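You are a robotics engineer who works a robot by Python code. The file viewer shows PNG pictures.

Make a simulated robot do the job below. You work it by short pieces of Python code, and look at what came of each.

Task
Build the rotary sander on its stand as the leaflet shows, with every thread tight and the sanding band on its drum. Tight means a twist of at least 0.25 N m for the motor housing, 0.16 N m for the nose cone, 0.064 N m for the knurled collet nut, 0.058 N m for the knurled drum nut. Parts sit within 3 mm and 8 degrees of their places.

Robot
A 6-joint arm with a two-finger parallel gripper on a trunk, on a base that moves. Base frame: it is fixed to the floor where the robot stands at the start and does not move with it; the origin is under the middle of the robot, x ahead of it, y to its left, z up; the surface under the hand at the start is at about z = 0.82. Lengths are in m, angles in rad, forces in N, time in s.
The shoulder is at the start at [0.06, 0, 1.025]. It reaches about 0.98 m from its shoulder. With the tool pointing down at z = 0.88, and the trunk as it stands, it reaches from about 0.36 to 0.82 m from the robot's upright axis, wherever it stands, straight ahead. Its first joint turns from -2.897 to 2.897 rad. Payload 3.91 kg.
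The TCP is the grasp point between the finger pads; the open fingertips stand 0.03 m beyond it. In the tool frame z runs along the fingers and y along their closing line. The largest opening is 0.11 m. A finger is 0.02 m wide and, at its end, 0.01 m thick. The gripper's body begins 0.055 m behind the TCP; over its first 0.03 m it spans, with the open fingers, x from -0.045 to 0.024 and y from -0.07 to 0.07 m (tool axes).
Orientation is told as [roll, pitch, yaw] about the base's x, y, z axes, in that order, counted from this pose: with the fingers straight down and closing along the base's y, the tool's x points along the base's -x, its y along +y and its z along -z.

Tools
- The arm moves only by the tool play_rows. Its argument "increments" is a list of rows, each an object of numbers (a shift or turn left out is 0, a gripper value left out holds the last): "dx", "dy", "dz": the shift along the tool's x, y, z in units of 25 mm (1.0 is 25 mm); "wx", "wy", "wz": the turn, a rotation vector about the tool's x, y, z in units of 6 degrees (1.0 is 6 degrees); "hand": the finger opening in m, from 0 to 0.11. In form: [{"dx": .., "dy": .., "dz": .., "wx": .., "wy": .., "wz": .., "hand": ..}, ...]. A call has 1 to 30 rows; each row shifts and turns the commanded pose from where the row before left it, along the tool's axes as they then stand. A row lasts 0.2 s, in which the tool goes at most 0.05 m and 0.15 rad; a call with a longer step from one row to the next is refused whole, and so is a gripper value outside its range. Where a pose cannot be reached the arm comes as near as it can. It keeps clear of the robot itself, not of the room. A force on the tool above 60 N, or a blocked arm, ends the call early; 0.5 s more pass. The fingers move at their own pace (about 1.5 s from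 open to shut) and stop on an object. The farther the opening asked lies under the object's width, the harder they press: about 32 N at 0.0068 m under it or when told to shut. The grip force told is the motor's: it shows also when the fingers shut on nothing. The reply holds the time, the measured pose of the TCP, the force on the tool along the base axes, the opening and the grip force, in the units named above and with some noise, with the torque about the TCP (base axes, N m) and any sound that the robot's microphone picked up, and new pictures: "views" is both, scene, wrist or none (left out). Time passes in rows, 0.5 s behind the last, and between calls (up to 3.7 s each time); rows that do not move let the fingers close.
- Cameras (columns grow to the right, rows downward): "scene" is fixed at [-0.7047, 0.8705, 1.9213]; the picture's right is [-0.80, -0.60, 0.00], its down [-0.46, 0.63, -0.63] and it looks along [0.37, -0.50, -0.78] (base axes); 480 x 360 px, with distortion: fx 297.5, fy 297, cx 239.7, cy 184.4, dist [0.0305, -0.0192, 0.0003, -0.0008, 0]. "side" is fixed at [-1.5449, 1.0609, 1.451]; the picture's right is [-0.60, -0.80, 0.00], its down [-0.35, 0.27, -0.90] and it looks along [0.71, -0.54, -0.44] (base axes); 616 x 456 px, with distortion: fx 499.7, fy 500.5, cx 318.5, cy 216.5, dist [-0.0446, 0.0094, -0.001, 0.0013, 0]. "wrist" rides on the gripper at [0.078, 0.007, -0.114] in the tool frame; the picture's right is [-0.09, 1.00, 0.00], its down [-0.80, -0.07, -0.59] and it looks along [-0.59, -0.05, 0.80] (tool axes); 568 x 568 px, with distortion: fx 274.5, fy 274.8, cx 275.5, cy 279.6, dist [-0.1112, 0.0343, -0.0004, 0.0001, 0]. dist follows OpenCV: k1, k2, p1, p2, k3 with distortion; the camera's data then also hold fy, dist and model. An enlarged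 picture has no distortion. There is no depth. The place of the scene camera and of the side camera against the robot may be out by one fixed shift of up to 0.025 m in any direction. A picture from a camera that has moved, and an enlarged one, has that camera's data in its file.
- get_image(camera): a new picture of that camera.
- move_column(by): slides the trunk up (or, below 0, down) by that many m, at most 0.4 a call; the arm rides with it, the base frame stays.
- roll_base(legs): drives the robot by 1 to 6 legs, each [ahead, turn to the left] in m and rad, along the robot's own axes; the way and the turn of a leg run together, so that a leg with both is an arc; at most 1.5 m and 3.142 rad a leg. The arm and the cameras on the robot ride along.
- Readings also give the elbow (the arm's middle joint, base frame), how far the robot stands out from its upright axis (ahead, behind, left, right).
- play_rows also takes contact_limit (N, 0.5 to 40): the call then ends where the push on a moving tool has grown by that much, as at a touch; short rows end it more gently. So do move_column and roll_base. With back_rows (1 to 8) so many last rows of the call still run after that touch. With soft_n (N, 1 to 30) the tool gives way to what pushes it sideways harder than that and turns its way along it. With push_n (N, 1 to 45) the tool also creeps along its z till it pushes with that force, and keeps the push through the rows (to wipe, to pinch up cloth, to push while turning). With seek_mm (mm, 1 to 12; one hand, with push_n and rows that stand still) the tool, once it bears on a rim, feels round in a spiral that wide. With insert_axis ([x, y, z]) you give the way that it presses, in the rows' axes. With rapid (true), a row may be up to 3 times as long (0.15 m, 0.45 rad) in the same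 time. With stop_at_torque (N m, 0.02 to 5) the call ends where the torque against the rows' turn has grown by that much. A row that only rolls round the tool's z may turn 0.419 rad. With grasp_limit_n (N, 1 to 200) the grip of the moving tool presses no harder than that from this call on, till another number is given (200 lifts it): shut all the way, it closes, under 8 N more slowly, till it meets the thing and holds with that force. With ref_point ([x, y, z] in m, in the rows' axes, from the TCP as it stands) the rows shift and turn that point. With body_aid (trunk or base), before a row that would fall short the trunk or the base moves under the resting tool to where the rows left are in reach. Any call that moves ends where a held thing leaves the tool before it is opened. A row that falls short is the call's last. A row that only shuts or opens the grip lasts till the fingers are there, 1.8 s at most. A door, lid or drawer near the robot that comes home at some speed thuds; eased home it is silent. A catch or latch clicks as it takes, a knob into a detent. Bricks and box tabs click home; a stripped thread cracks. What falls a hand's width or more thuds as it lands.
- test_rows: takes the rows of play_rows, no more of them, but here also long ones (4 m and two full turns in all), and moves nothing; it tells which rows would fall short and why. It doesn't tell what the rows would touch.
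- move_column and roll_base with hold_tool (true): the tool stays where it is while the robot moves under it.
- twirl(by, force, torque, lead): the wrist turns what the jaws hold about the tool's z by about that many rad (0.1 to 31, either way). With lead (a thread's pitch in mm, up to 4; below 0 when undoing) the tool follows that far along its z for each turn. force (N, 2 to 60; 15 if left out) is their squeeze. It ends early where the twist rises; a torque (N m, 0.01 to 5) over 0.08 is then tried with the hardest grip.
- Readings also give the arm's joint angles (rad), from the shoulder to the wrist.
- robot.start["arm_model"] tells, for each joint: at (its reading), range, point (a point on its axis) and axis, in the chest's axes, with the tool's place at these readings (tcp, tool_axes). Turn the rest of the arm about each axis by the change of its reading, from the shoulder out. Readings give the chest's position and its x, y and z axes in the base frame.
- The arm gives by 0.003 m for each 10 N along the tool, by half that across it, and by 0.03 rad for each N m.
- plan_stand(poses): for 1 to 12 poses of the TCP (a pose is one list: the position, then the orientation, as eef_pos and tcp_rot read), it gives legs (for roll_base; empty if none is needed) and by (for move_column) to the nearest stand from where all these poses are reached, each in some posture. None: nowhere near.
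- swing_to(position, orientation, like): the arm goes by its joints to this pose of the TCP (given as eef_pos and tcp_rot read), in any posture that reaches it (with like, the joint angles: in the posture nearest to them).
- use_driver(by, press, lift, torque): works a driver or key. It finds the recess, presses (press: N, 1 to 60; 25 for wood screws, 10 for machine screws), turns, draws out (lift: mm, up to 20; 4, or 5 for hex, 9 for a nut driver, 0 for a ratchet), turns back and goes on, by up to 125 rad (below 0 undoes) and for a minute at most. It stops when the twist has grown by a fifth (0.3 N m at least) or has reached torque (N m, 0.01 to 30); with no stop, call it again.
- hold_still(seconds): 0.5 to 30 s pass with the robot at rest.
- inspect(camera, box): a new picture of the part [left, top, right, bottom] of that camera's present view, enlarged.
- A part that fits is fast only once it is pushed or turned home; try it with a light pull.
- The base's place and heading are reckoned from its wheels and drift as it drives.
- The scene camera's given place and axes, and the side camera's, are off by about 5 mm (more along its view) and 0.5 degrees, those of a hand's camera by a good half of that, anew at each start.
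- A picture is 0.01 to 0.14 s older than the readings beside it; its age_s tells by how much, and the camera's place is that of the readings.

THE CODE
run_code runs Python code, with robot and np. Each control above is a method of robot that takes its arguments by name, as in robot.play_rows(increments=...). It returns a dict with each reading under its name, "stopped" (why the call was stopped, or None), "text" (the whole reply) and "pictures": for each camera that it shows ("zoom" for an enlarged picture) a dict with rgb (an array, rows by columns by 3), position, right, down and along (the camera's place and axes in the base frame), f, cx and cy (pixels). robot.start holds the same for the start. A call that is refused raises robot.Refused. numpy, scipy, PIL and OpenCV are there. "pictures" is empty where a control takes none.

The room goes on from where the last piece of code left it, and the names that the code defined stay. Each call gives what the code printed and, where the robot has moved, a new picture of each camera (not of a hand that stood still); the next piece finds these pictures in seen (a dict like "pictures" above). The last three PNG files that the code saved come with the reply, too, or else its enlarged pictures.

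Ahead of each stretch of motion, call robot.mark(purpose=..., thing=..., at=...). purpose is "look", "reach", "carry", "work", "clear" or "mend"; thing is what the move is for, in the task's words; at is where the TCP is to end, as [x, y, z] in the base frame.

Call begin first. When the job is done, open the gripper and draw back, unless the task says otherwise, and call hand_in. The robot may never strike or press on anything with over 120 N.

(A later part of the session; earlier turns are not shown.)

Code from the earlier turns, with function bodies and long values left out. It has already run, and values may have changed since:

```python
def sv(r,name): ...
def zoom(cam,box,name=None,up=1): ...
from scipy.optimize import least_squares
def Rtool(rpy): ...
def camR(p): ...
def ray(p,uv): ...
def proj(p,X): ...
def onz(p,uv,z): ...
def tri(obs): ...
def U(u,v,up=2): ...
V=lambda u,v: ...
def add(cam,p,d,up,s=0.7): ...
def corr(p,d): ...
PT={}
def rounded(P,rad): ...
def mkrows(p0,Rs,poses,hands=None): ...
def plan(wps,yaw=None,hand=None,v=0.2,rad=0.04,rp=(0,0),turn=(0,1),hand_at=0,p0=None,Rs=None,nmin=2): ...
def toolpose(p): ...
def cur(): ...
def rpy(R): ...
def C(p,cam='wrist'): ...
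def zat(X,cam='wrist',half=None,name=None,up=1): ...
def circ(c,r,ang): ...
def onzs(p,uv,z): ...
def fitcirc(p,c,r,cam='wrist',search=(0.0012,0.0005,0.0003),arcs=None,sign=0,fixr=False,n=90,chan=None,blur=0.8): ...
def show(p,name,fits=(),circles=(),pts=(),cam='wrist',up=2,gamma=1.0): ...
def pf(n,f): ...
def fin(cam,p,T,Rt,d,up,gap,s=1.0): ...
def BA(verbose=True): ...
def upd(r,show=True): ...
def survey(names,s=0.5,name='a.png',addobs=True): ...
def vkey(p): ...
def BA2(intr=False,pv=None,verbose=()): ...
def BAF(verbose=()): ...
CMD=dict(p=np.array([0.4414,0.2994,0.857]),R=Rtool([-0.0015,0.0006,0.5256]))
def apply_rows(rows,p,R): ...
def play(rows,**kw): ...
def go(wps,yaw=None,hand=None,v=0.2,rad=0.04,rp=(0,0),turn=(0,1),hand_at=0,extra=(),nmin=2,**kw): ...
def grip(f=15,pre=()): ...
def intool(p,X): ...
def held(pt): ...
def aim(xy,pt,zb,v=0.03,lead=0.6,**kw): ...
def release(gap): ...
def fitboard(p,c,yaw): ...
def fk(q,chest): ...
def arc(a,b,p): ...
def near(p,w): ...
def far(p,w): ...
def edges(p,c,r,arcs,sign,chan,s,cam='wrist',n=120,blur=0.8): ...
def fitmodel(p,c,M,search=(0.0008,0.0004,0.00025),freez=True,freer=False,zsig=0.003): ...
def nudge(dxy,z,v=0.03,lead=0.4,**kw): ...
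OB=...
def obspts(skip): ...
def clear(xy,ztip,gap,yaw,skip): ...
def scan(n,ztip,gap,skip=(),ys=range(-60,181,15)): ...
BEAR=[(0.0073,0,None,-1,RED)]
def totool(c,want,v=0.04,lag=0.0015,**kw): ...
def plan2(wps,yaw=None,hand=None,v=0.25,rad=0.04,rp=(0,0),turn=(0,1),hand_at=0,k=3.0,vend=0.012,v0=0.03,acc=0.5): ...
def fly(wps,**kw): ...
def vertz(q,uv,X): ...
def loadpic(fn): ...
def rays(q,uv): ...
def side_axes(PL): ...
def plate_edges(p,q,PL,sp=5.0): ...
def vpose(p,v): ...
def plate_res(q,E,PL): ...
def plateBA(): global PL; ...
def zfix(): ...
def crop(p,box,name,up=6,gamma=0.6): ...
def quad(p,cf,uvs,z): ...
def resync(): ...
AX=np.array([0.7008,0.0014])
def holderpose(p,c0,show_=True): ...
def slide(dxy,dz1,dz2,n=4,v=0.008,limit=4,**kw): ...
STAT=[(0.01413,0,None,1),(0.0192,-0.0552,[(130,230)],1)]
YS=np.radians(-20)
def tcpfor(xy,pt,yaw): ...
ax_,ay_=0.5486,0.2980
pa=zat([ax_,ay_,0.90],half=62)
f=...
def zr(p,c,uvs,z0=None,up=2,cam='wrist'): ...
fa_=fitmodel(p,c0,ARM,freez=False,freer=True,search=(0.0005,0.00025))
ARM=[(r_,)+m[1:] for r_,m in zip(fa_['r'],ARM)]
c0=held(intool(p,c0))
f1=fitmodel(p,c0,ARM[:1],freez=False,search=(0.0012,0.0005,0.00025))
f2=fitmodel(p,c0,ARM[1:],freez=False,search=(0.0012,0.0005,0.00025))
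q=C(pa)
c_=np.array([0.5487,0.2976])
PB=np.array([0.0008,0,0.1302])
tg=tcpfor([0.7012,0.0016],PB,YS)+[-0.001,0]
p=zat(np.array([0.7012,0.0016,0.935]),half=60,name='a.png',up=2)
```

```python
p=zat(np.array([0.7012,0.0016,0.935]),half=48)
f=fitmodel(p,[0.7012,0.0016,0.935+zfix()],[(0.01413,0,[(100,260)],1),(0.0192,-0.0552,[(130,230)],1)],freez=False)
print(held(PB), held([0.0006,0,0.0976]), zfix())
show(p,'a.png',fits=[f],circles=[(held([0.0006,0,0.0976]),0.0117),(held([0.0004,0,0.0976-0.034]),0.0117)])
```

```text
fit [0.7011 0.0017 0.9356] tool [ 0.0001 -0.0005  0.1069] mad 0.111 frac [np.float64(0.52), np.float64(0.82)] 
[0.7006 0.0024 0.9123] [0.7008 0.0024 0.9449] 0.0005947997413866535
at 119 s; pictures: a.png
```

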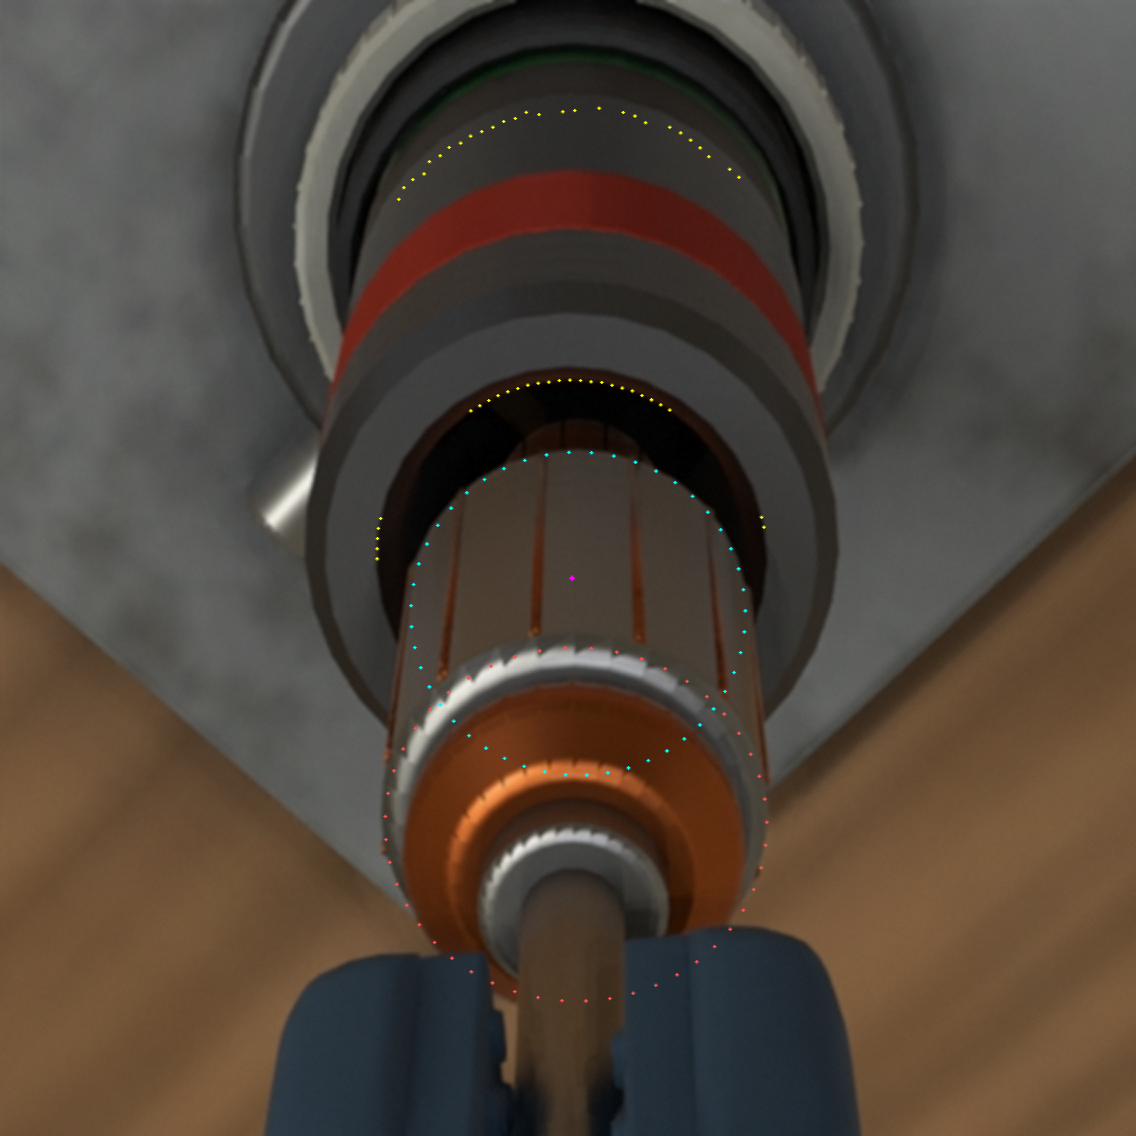

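```python
robot.mark(purpose='carry',thing='armature',at=[0.7012,0.0016,0.995])
r=nudge([0,-0.0004],0.991,v=0.03,lead=0.15,contact_limit=4)
print('tip',held(PB))
p=zat(np.array([0.7012,0.0016,0.935]),half=60,name='a.png',up=2)
ps=zat(np.array([0.7012,0.0016,0.95]),'side',half=52,name='b.png',up=2)
```

```text
t 122.2 TCP [0.7039 0.0018 0.9949] rpy [-0.0013  0.0001 -0.3501] | eef [0.7021, 0.0006, 0.9948] F [-0.5, -1.0, -1.7] T [-0.01, 0.0, 0.02] gap 0.0056 grip 23.8 stop stopped in row 12: the force on the tool changed by as much as was asked; the commanded pose now lies on the row's line, as far along as the tool got
  >> stopped in row 12: the force on the tool changed by as much as was asked; the commanded pose now lies on the row's line, as far along as the tool got
   err mm [2.9939 0.8298 0.    ] cmd rpy [ 0.      0.     -0.3491]
tip [0.7031 0.0019 0.8647]
at 122 s; pictures: scene, wrist, side, a.png, b.png
```

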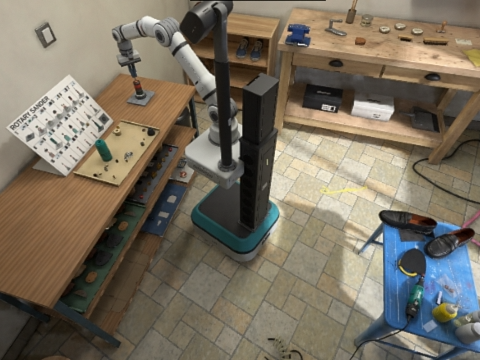

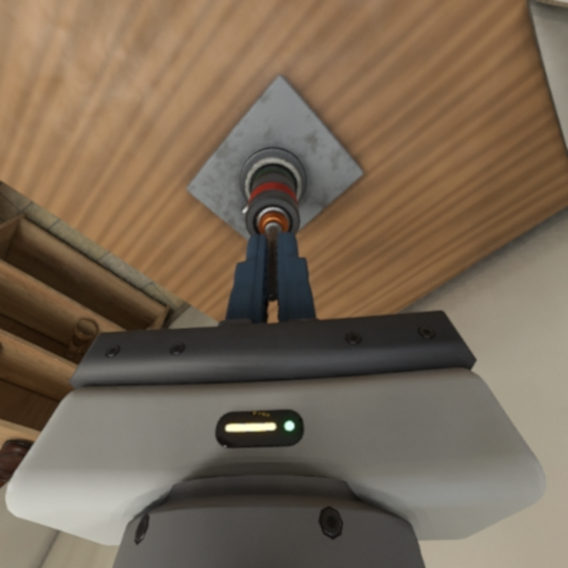

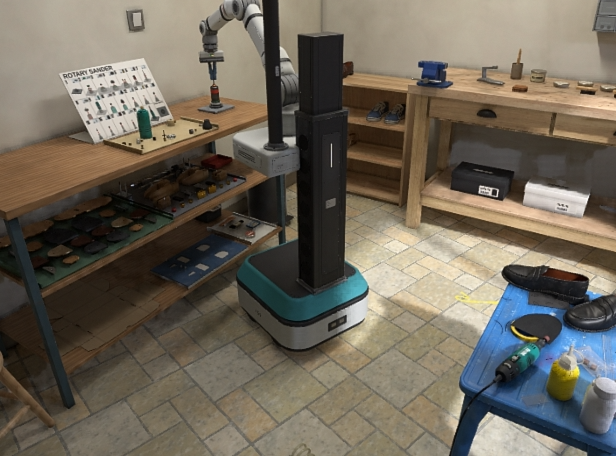

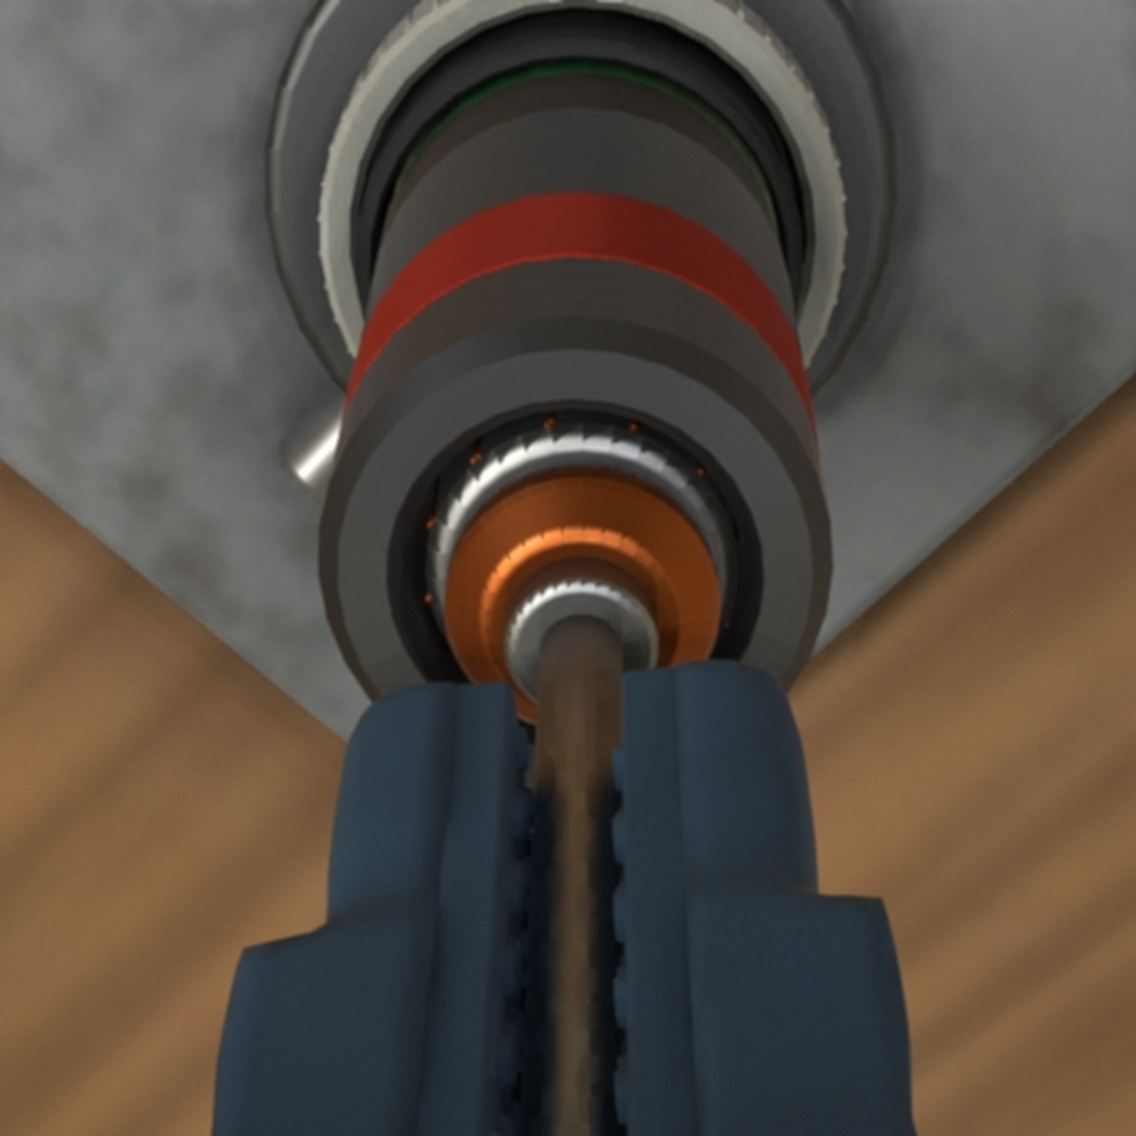

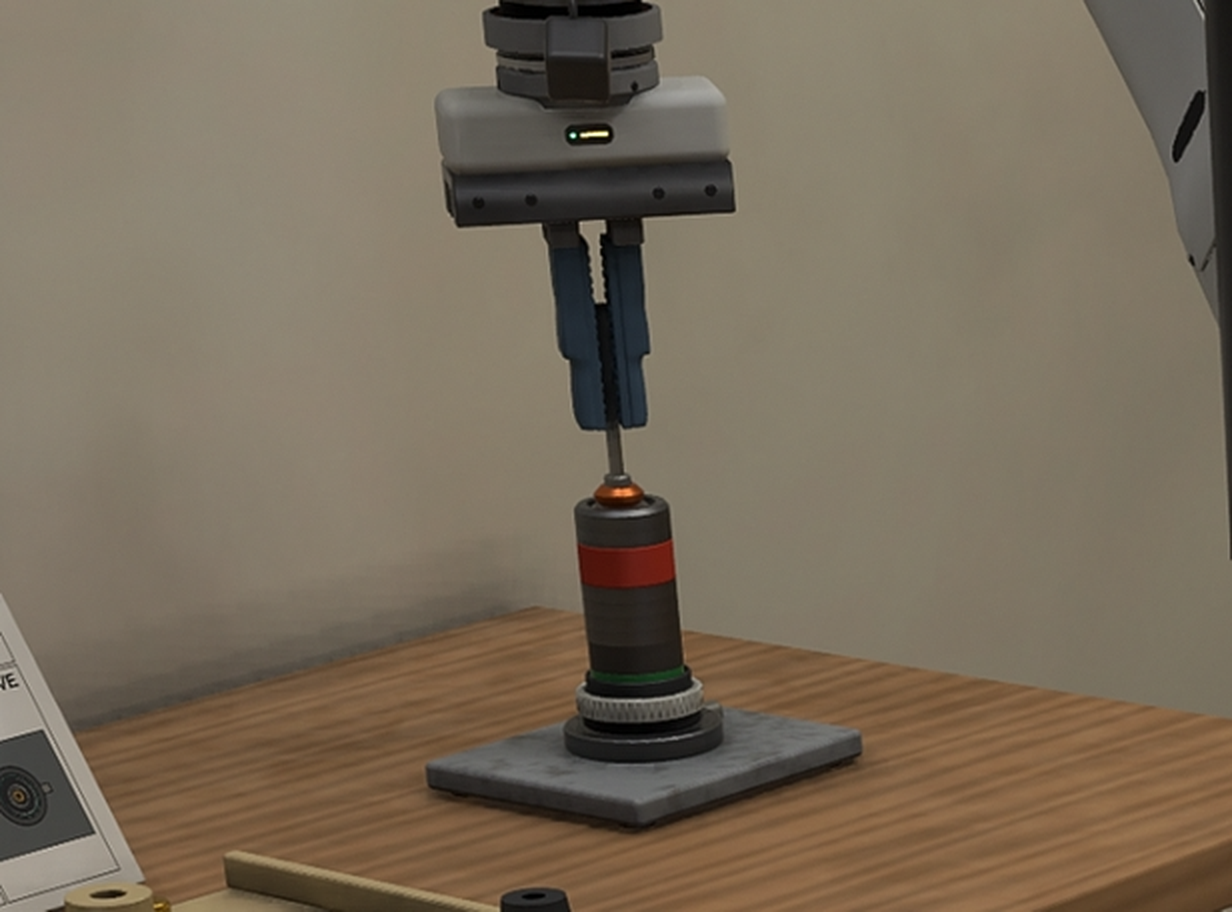

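```python
f=fitmodel(p,[0.7028,0.0016,0.935+zfix()],[(0.01413,0,[(90,270)],1)],freez=False,search=(0.0012,0.0005,0.00025))
f2=fitcirc(p,[0.7028,0.0016,0.8564],0.026,arcs=[arc(100,260,p)],sign=-1); pf('dial',f2)
show(p,'a.png',fits=[f,f2])
print(OB.keys())
scan('fan',0.829,0.046)
```

```text
fit [0.7016 0.002  0.9352] tool [ 0.0023 -0.0005  0.0597] mad 0.039 frac [np.float64(1.0)] 
dial [0.702  0.0018 0.8564] d 52.39 mad 0.033 frac 0.55
dict_keys(['armholder', 'band', 'bear1', 'cnut', 'collet', 'drum', 'fan', 'housing', 'mandrel', 'nose', 'pegA', 'pegB', 'pegS', 'spindle', 'dnut', 'washer'])
fan -60:0housin -45:3housin -30:1housin -15:0housin 0:10mandre 15:3mandre 30:3mandre 45:3mandre 60:3mandre 75:10mandre 90:18mandre 105:7housin 120:0housin 135:3housin 150:1housin 165:0housin 180:10mandre
at 122 s; pictures: a.png
```

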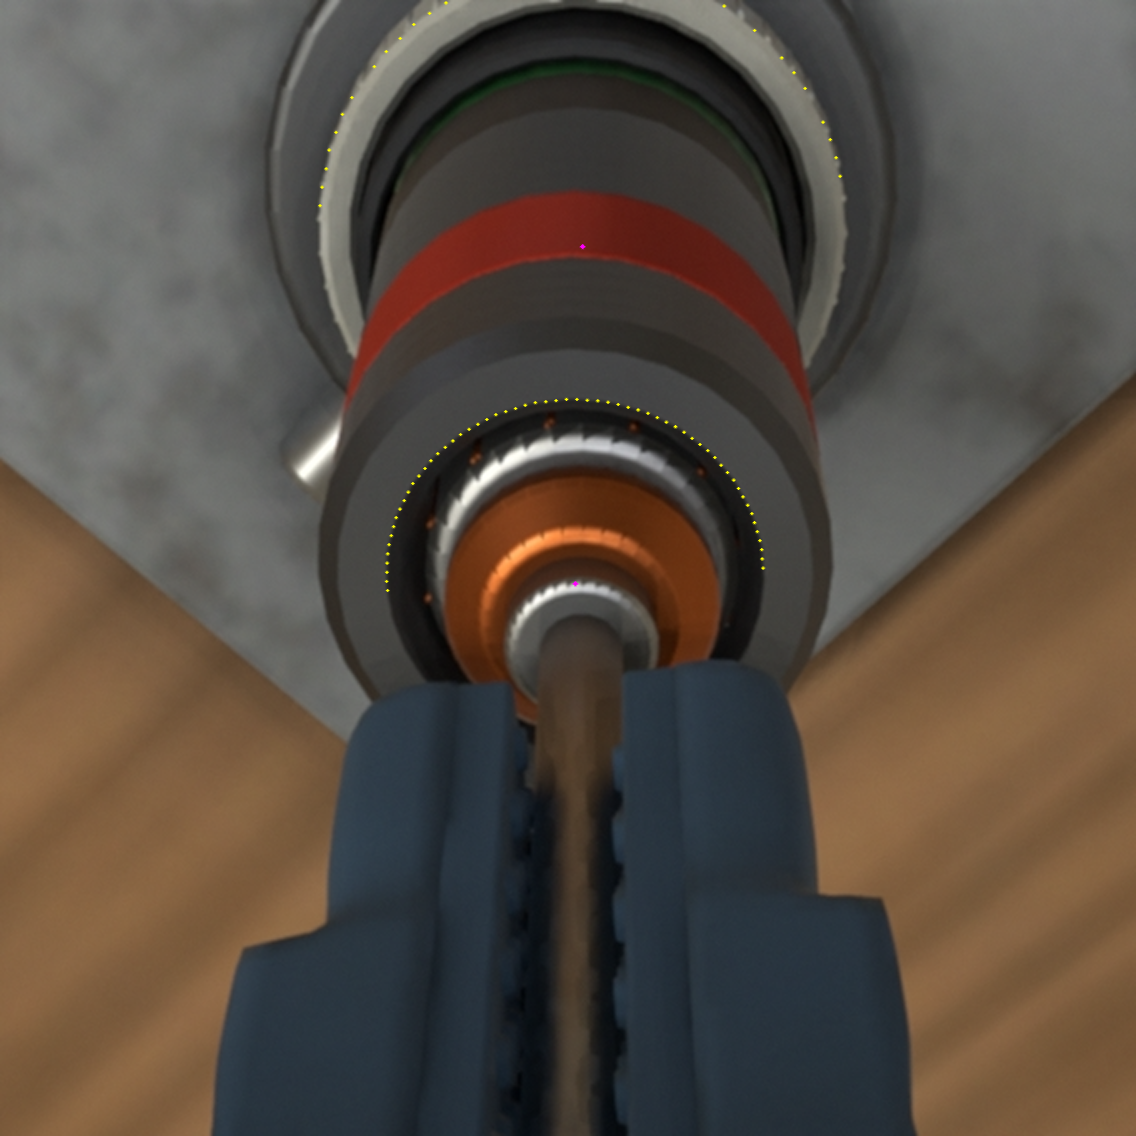

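```python
robot.mark(purpose='clear',thing='armature',at=[0.702,0.002,1.06])
release(0.02); resync()
p=zat(np.array([0.7012,0.0016,0.95]),half=60,name='a.png',up=2)
Y=np.radians(90); F0=np.array(PT['fan'][:2])
robot.mark(purpose='reach',thing='fan',at=[F0[0],F0[1],0.859])
r=fly([[CMD['p'][0],CMD['p'][1],1.085],[F0[0]+0.02,F0[1]-0.03,0.97],[F0[0],F0[1],0.93],[F0[0],F0[1],0.885]],yaw=Y,hand=0.048,hand_at=0.2,turn=(0.15,0.85),rad=0.03)
p=zat(np.array([*F0,0.832]),half=48,name='b.png',up=2)
```

```text
t 122.7 TCP [0.7022 0.003  0.9947] rpy [-0.0011  0.001  -0.3489] | eef [0.7015, 0.001, 0.9948] F [-0.6, -0.2, 0.4] T [0.01, -0.01, 0.03] gap 0.0207 grip 0.0 stop None
  >> mean force: [0.62, -0.52, -0.16]
   err mm [ 1.241   2.063  -0.1717] cmd rpy [ 0.      0.     -0.3491]
23 rows
t 127.7 TCP [0.3842 0.3657 0.8862] rpy [-0.0032  0.001   1.5756] | eef [0.3821, 0.3662, 0.8864] F [0.4, -0.6, 0.6] T [0.01, 0.0, 0.01] gap 0.0474 grip 0.2 stop None
   err mm [1.0365 0.136  1.2464] cmd rpy [0.     0.     1.5708]
at 128 s; pictures: scene, wrist, side, a.png, b.png
```

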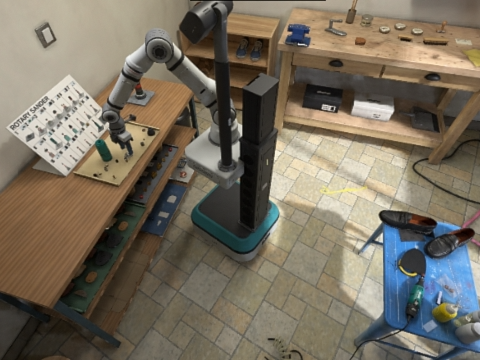

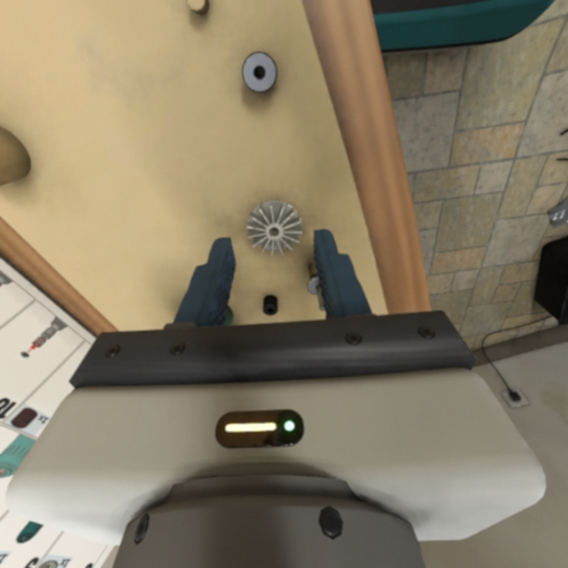

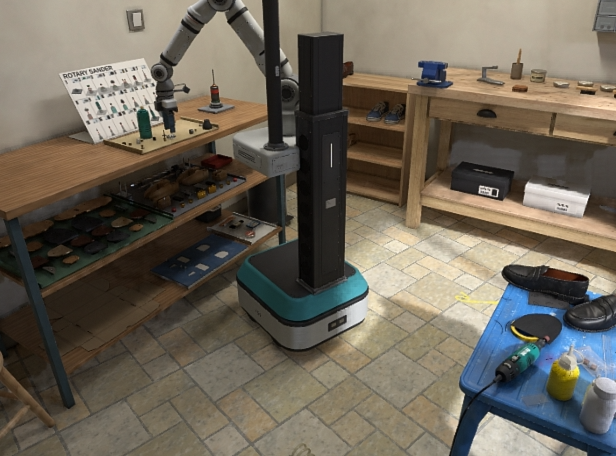

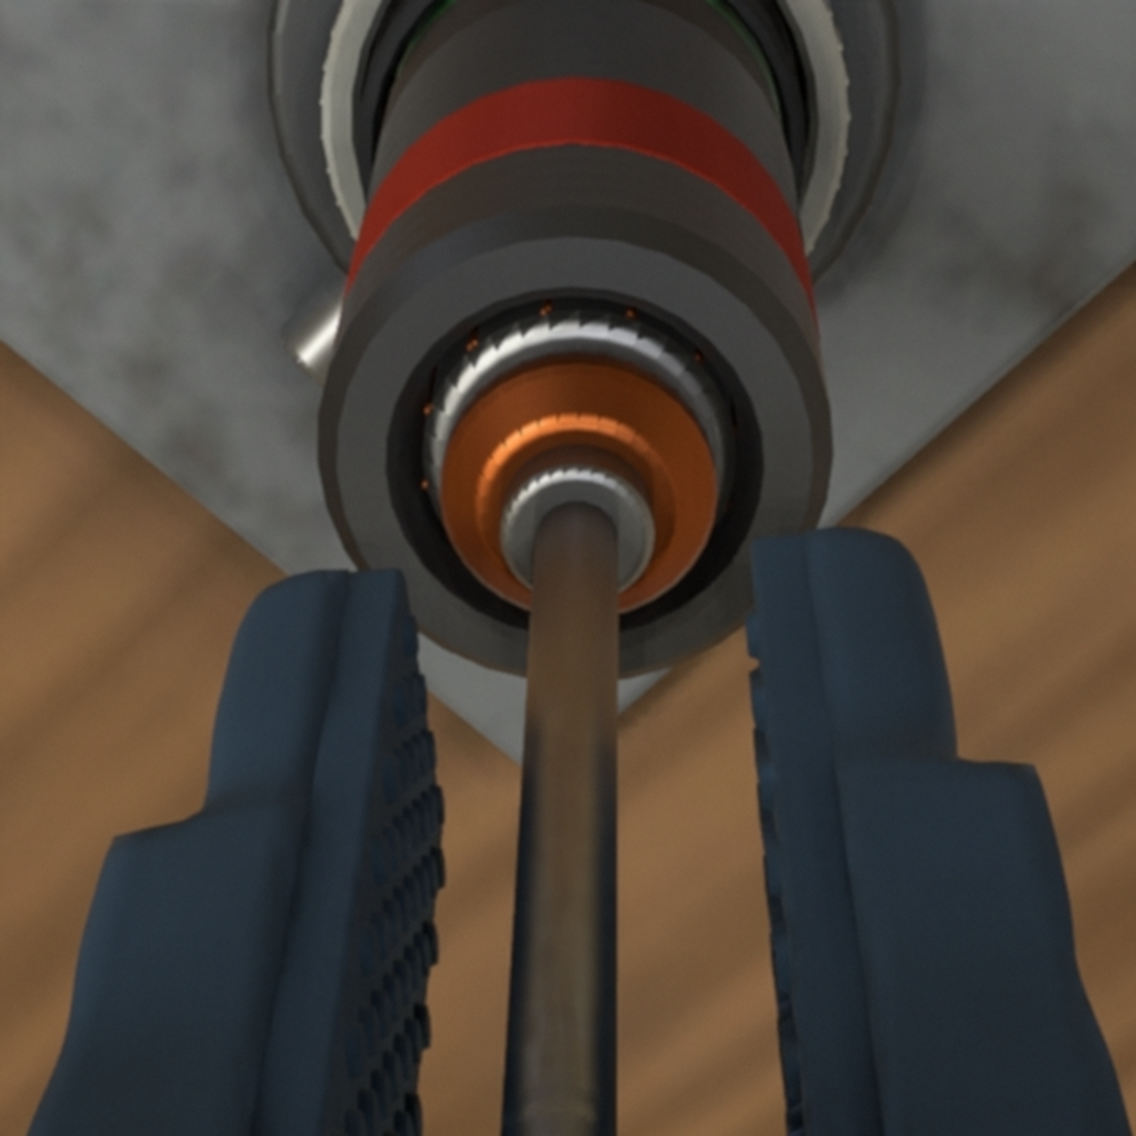

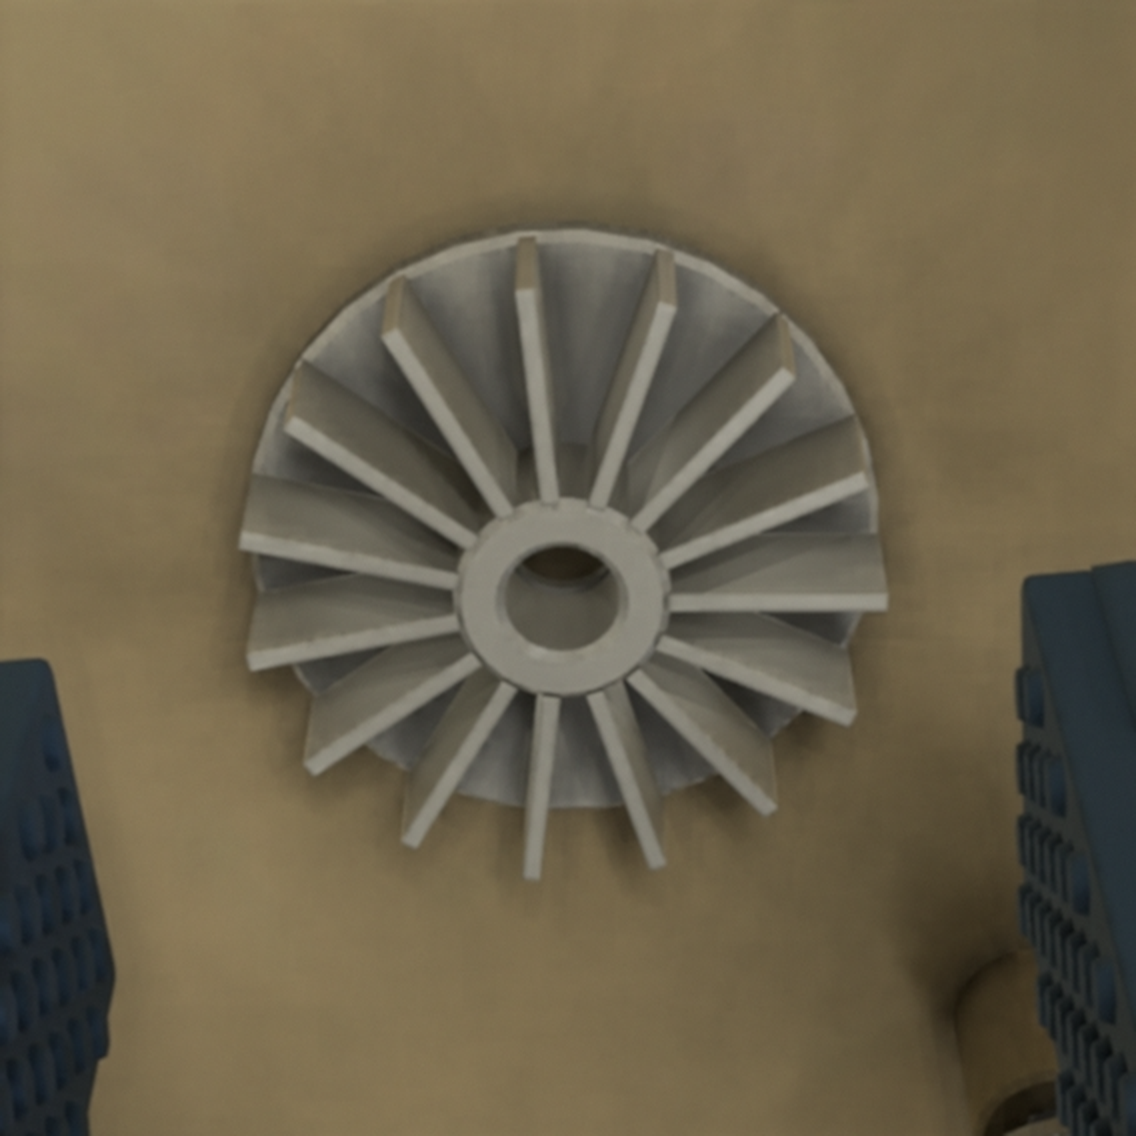

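```python
q=C(p); zt=0.8365+zfix()
c0=onz(q,U(562,597),zt); print(c0,intool(p,c0))
f=fitcirc(p,c0,0.0037,sign=1,arcs=[arc(110,250,p)],search=(0.0005,0.0003)); pf('hole',f)
f2=fitcirc(p,c0,0.0062,sign=-1,search=(0.0006,0.0003)); pf('hub',f2)
tips=[(526,291),(667,306),(789,375),(865,481),(887,602),(852,718),(770,810),(657,866),(532,879),(409,845),(312,768),(251,662),(241,541),(289,423),(390,332)]
T=np.array([onz(q,U(*t),zt) for t in tips]); s=least_squares(lambda x:np.hypot(T[:,0]-x[0],T[:,1]-x[1])-x[2],[c0[0],c0[1],0.017],x_scale=1e-3); print(s.x,np.round(s.fun*1000,2))
print(zr(p,s.x[:2].tolist()+[zt],[(580,228),(440,256),(700,258),(530,805),(590,806),(875,500),(253,560)],z0=0.828))
show(p,'a.png',fits=[f,f2])
```

```text
[0.3836 0.3648 0.8366] [0.0009 0.0007 0.0496]
hole [0.3835 0.3651 0.8366] d 7.13 mad 0.015 frac 0.89
hub [0.3836 0.3647 0.8366] d 12.23 mad 0.060 frac 0.80
[0.3837 0.3651 0.0184] [ 0.01 -0.02 -0.04 -0.04  0.05  0.01 -0.06 -0.02  0.11  0.1  -0.13 -0.08 -0.    0.04  0.08]
(array([0.828 , 0.0185]), array([ 0.13, -0.18,  0.07, -0.  ,  0.02, -0.04,  0.01]))
at 128 s; pictures: a.png
```

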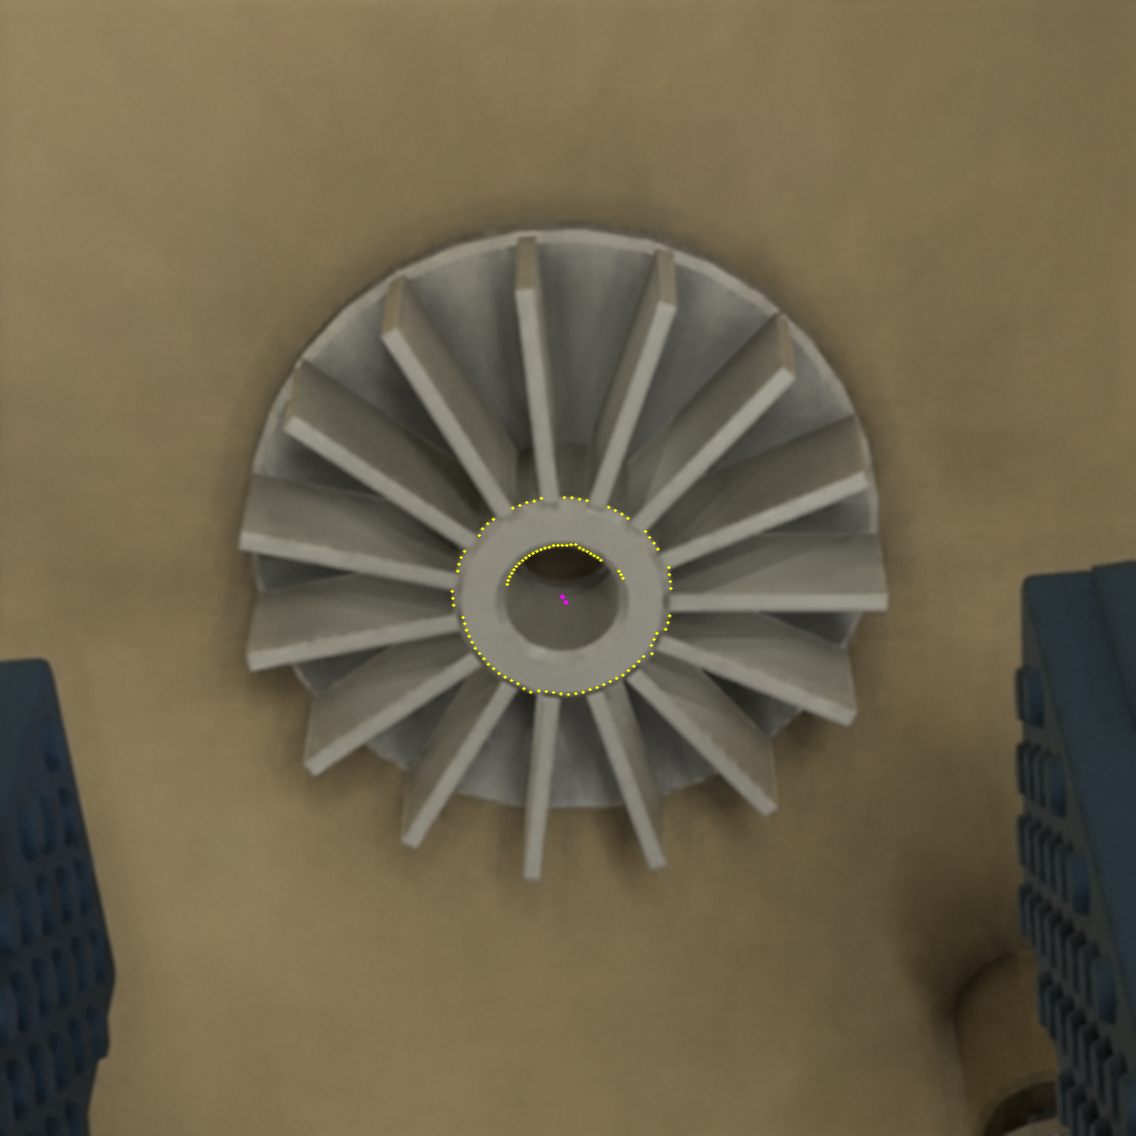

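```python
cF=np.array([0.3836,0.3650,0.8366])
r=totool(cF,[0.0003,0.0001,0.0232],v=0.05,lag=0.001)
r=grip(12)
p=zat(held([0,0,0.023]),half=48,name='b.png',up=2)
```

```text
move mm [ -0.548   -0.3995 -26.4465]
t 128.8 TCP [0.3828 0.365  0.8598] rpy [-0.0042  0.0009  1.5738] | eef [0.3818, 0.3633, 0.8605] F [0.4, -0.7, 0.4] T [0.02, 0.0, 0.02] gap 0.0474 grip 0.2 stop None
   err mm [ 0.2383 -0.1717  0.9571] cmd rpy [0.     0.     1.5708]
t 130.5 TCP [0.3832 0.3653 0.8596] rpy [-0.0036  0.0015  1.5735] | eef [0.3821, 0.3636, 0.8603] F [-0.2, -0.7, -0.1] T [-0.02, 0.0, 0.03] gap 0.0361 grip 9.5 stop None
  >> mean force: [-0.14, -0.03, -0.05]
   err mm [0.5869 0.1569 0.8052] cmd rpy [0.     0.     1.5708]
at 131 s; pictures: scene, wrist, side, b.png
```

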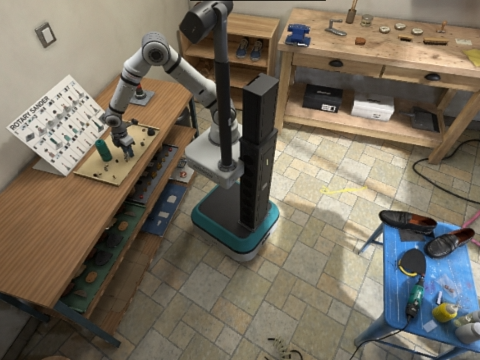

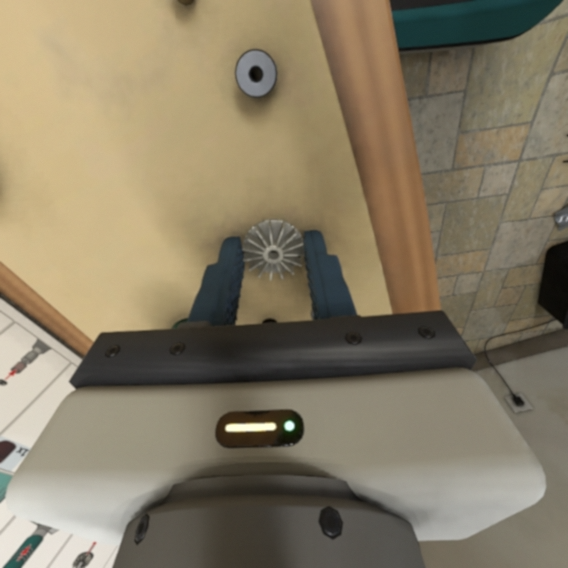

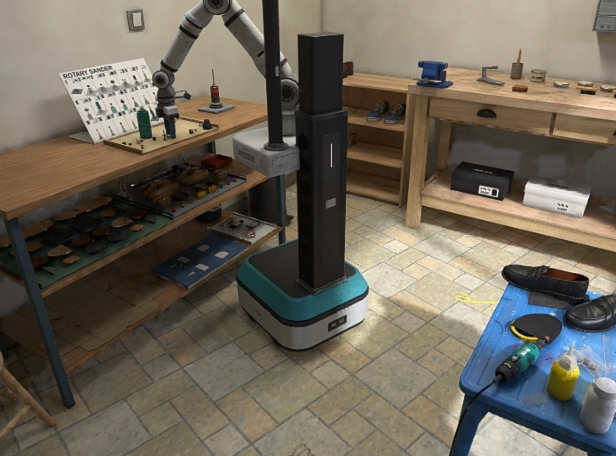

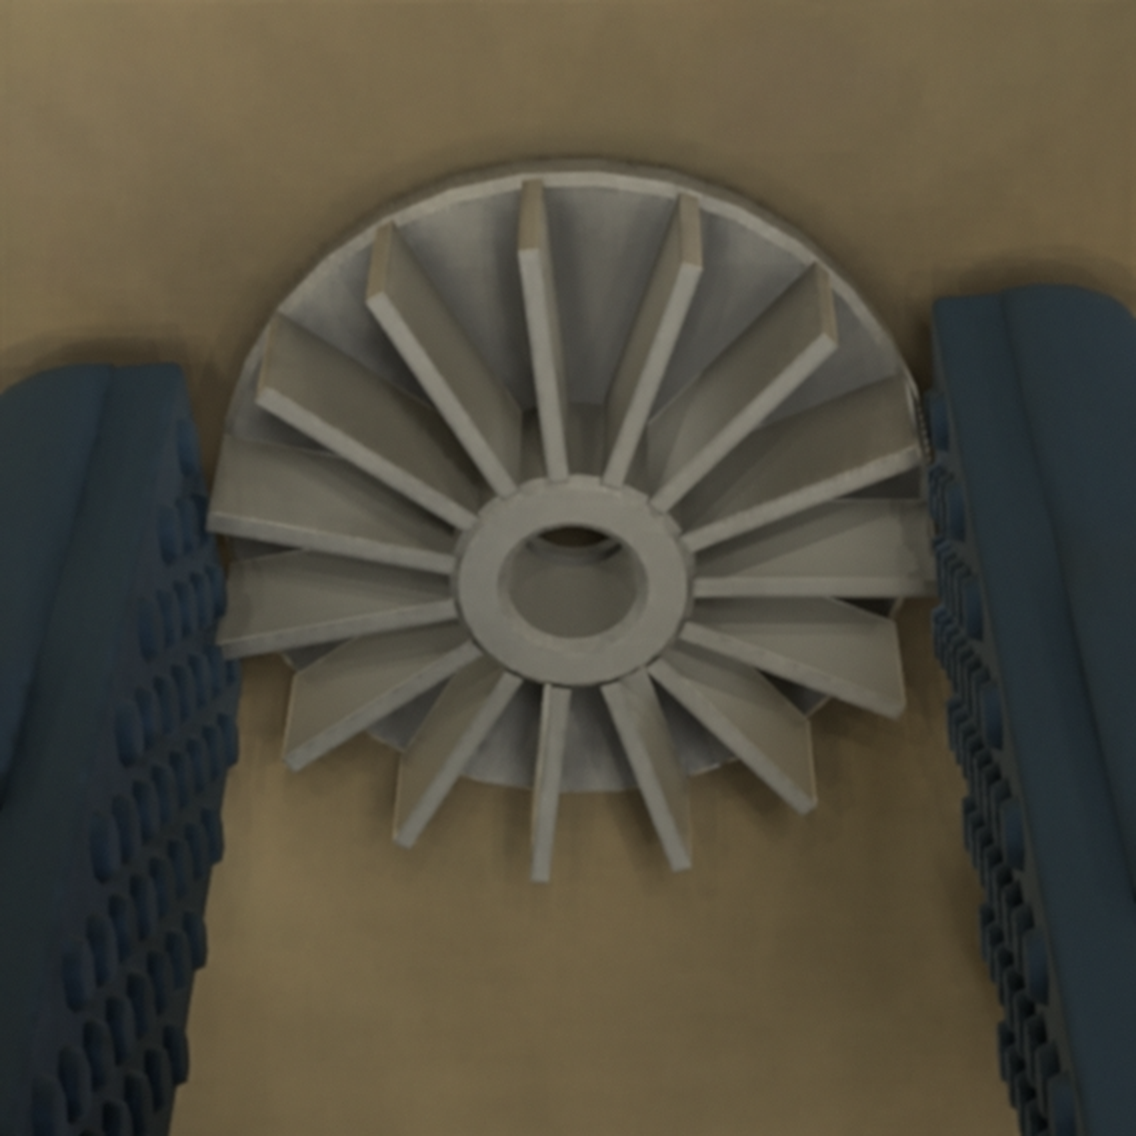

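```python
OB.pop('fan',None)
c0=onz(C(p),U(573,579),held([0,0,0.023])[2]); f2=fitcirc(p,c0,0.0061,sign=-1,search=(0.0005,0.0003),fixr=True); pf('hub',f2); PFAN=intool(p,f2['c']); print(PFAN)
xy=tcpfor([0.7015,0.002],PFAN,YS)+[-0.001,-0.0005]
robot.mark(purpose='carry',thing='fan',at=[0.7012,0.0016,0.977])
r=fly([[CMD['p'][0],CMD['p'][1],0.95],[0.45,0.28,1.05],[xy[0]-0.02,xy[1]+0.02,1.135],[xy[0],xy[1],1.125],[xy[0],xy[1],1.097]],yaw=YS,turn=(0.2,0.9),rad=0.03)
p=zat(np.array([0.7012,0.0016,1.0]),half=64,name='b.png',up=2)
ps=zat(np.array([0.7012,0.0016,1.0]),'side',half=52,name='a.png',up=2)
```

```text
hub [0.3833 0.3659 0.8366] d 12.20 mad 0.055 frac 0.72
[-0.0006 -0.0001  0.023 ]
23 rows
t 136.3 TCP [ 0.7001 -0.0001  1.098 ] rpy [-0.0026  0.0021 -0.3515] | eef [0.7001, 0.0001, 1.0988] F [-1.0, -0.3, -1.3] T [0.0, -0.03, 0.03] gap 0.0361 grip 9.2 stop None
   err mm [ 0.1561 -1.8558  0.9524] cmd rpy [ 0.      0.     -0.3491]
at 136 s; pictures: scene, wrist, side, b.png, a.png
```

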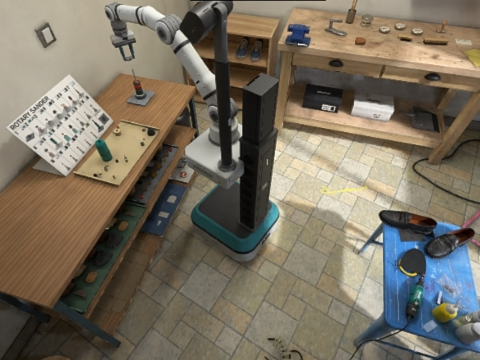

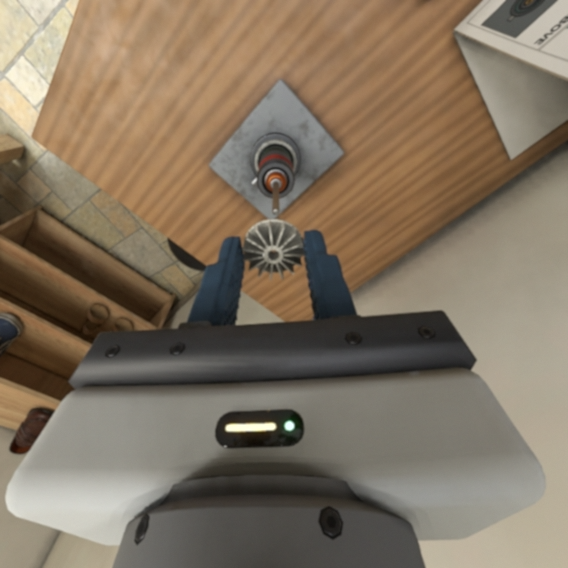

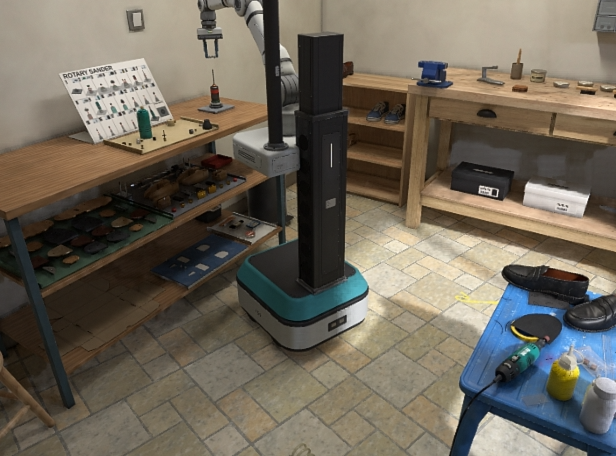

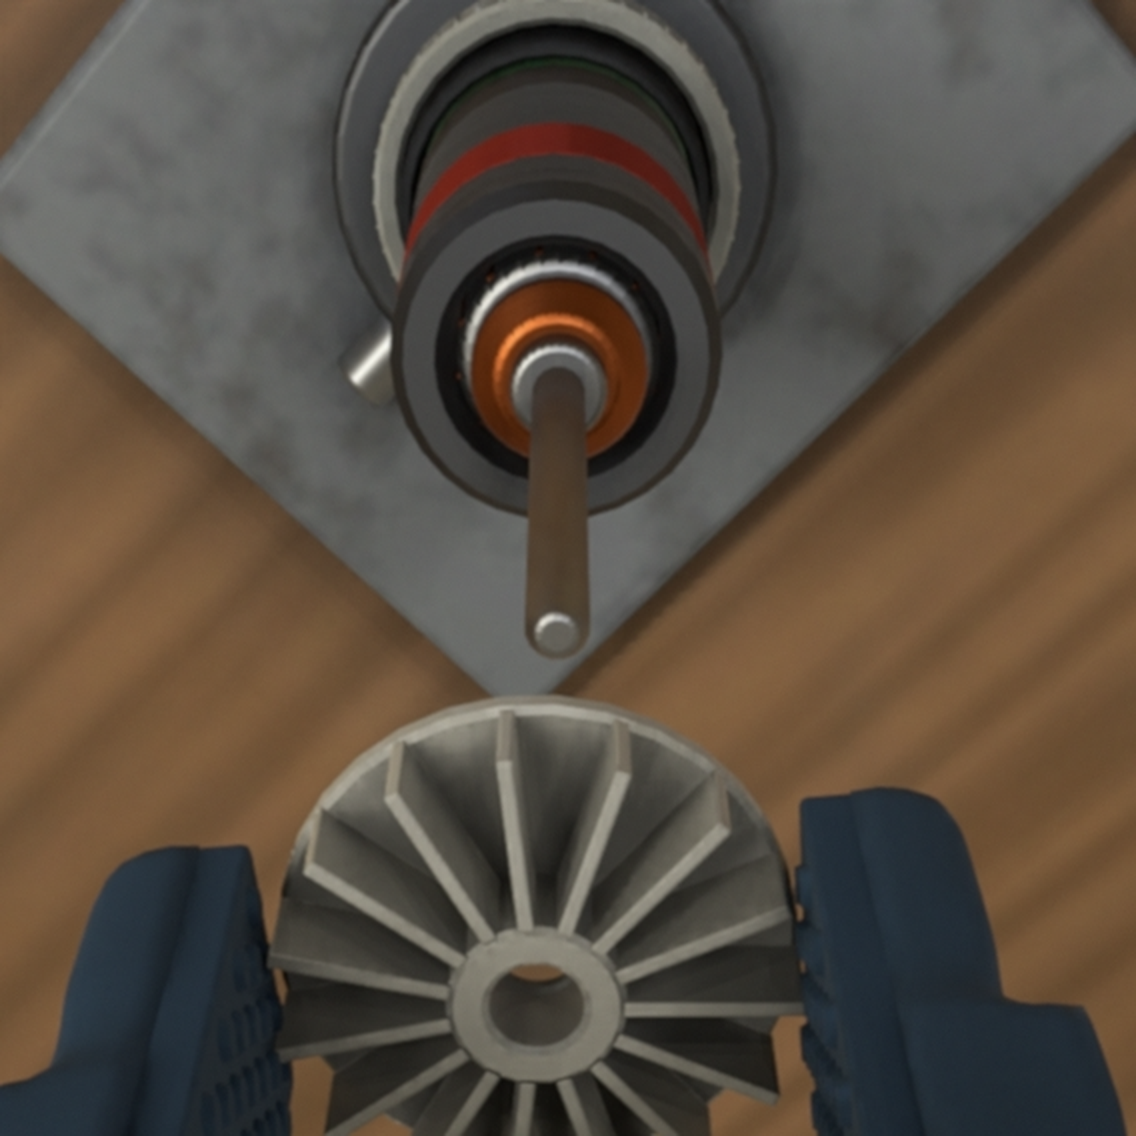

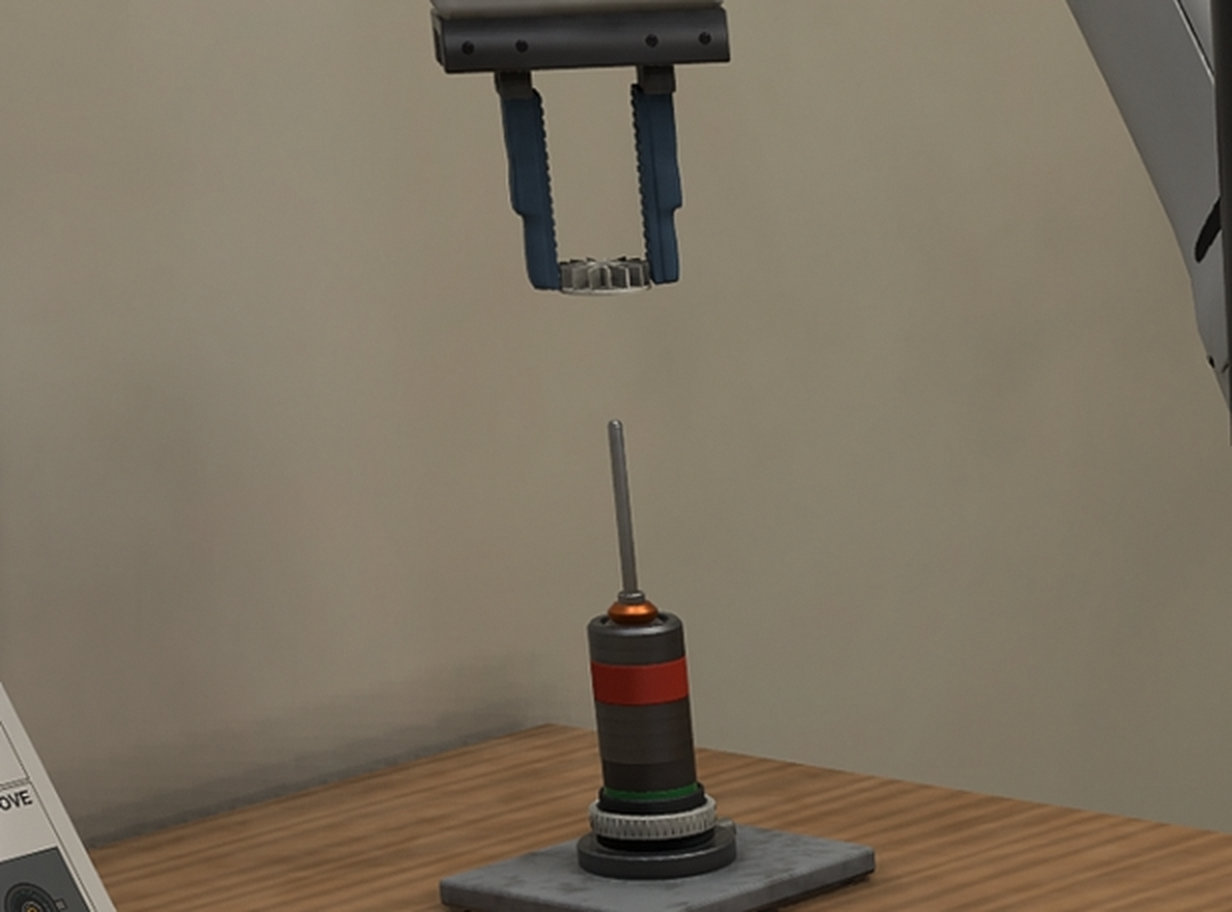

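```python
q=C(p); qs=C(ps,'side')
hb=held(PFAN); c0=onz(q,U(536,1004),hb[2]); f2=fitcirc(p,c0,0.0061,sign=-1,search=(0.0005,0.0003),fixr=True); print('hub',f2['c'],intool(p,f2['c']))
f=fitmodel(p,[0.7012,0.0016,0.935+zfix()],[(0.01413,0,[(20,340)],1)],freez=False,search=(0.0012,0.0005,0.00025))
ax=f['c']
print('side z: tip',vertz(qs,U(615,422),ax),'fan bottom',vertz(qs,U(604,287),ax),'collar',vertz(qs,U(631,595),ax),'stator top',vertz(qs,U(634,622),ax), 'fan top told',hb[2])
for z in (1.012,1.014,1.016): print(z,onz(q,U(556,634),z))
print('collar',onz(q,U(560,389),0.944))
print(tri([(q,U(556,634)),(qs,U(615,422))]))
print(proj(qs,hb+[0,0,-0.01])*2, proj(qs,ax)*2)
```

```text
hub [ 0.7006 -0.0003  1.075 ] [-0.0006  0.      0.023 ]
fit [0.6997 0.0013 0.9348] tool [0.0005 0.0016 0.1632] mad 0.077 frac [np.float64(1.0)] 
side z: tip 1.0133045237763296 fan bottom 1.0663382470864136 collar 0.9437280630323956 stator top 0.9326947451977907 fan top told 1.0749521455478885
1.012 [0.7007 0.001  1.012 ]
1.014 [0.6999 0.0013 1.014 ]
1.016 [0.6992 0.0017 1.016 ]
collar [0.7001 0.0016 0.944 ]
(array([0.7004, 0.0016, 1.0132]), [np.float64(0.5), np.float64(0.5)])
[607.3429 289.3423] [635.9657 616.2749]
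at 136 s; pictures: none, as the robot has not moved
```

```python
TIPOFF=np.array([0.0006,0.0])
r=nudge([-0.0002,0.0012],1.0505,v=0.08,lead=0.4)
p=zat(np.array([0.7012,0.0016,0.975]),half=64,name='b.png',up=2)
f=fitmodel(p,[0.7012,0.0016,0.935+zfix()],[(0.01413,0,[(60,300)],1)],freez=False,search=(0.0015,0.0005,0.00025))
print('offset mm',1000*(f['c'][:2]+TIPOFF-held(PFAN)[:2]))
ps=zat(np.array([0.7012,0.0016,1.0]),'side',half=52); crop(ps,[250,150,370,260],'a.png',up=8,gamma=0.8)
```

```text
t 137.7 TCP [0.7003 0.0052 1.0514] rpy [ 0.003   0.0004 -0.3516] | eef [0.7004, 0.0021, 1.0523] F [0.5, -0.5, 0.7] T [0.0, 0.04, 0.0] gap 0.0361 grip 10.0 stop None
   err mm [0.557  2.2643 0.9494] cmd rpy [ 0.      0.     -0.3491]
fit [0.7005 0.0036 0.9348] tool [-0.0007 -0.0018  0.1167] mad 0.065 frac [np.float64(1.0)] 
offset mm [ 0.2151 -1.4047]
at 138 s; pictures: scene, wrist, side, b.png, a.png
```

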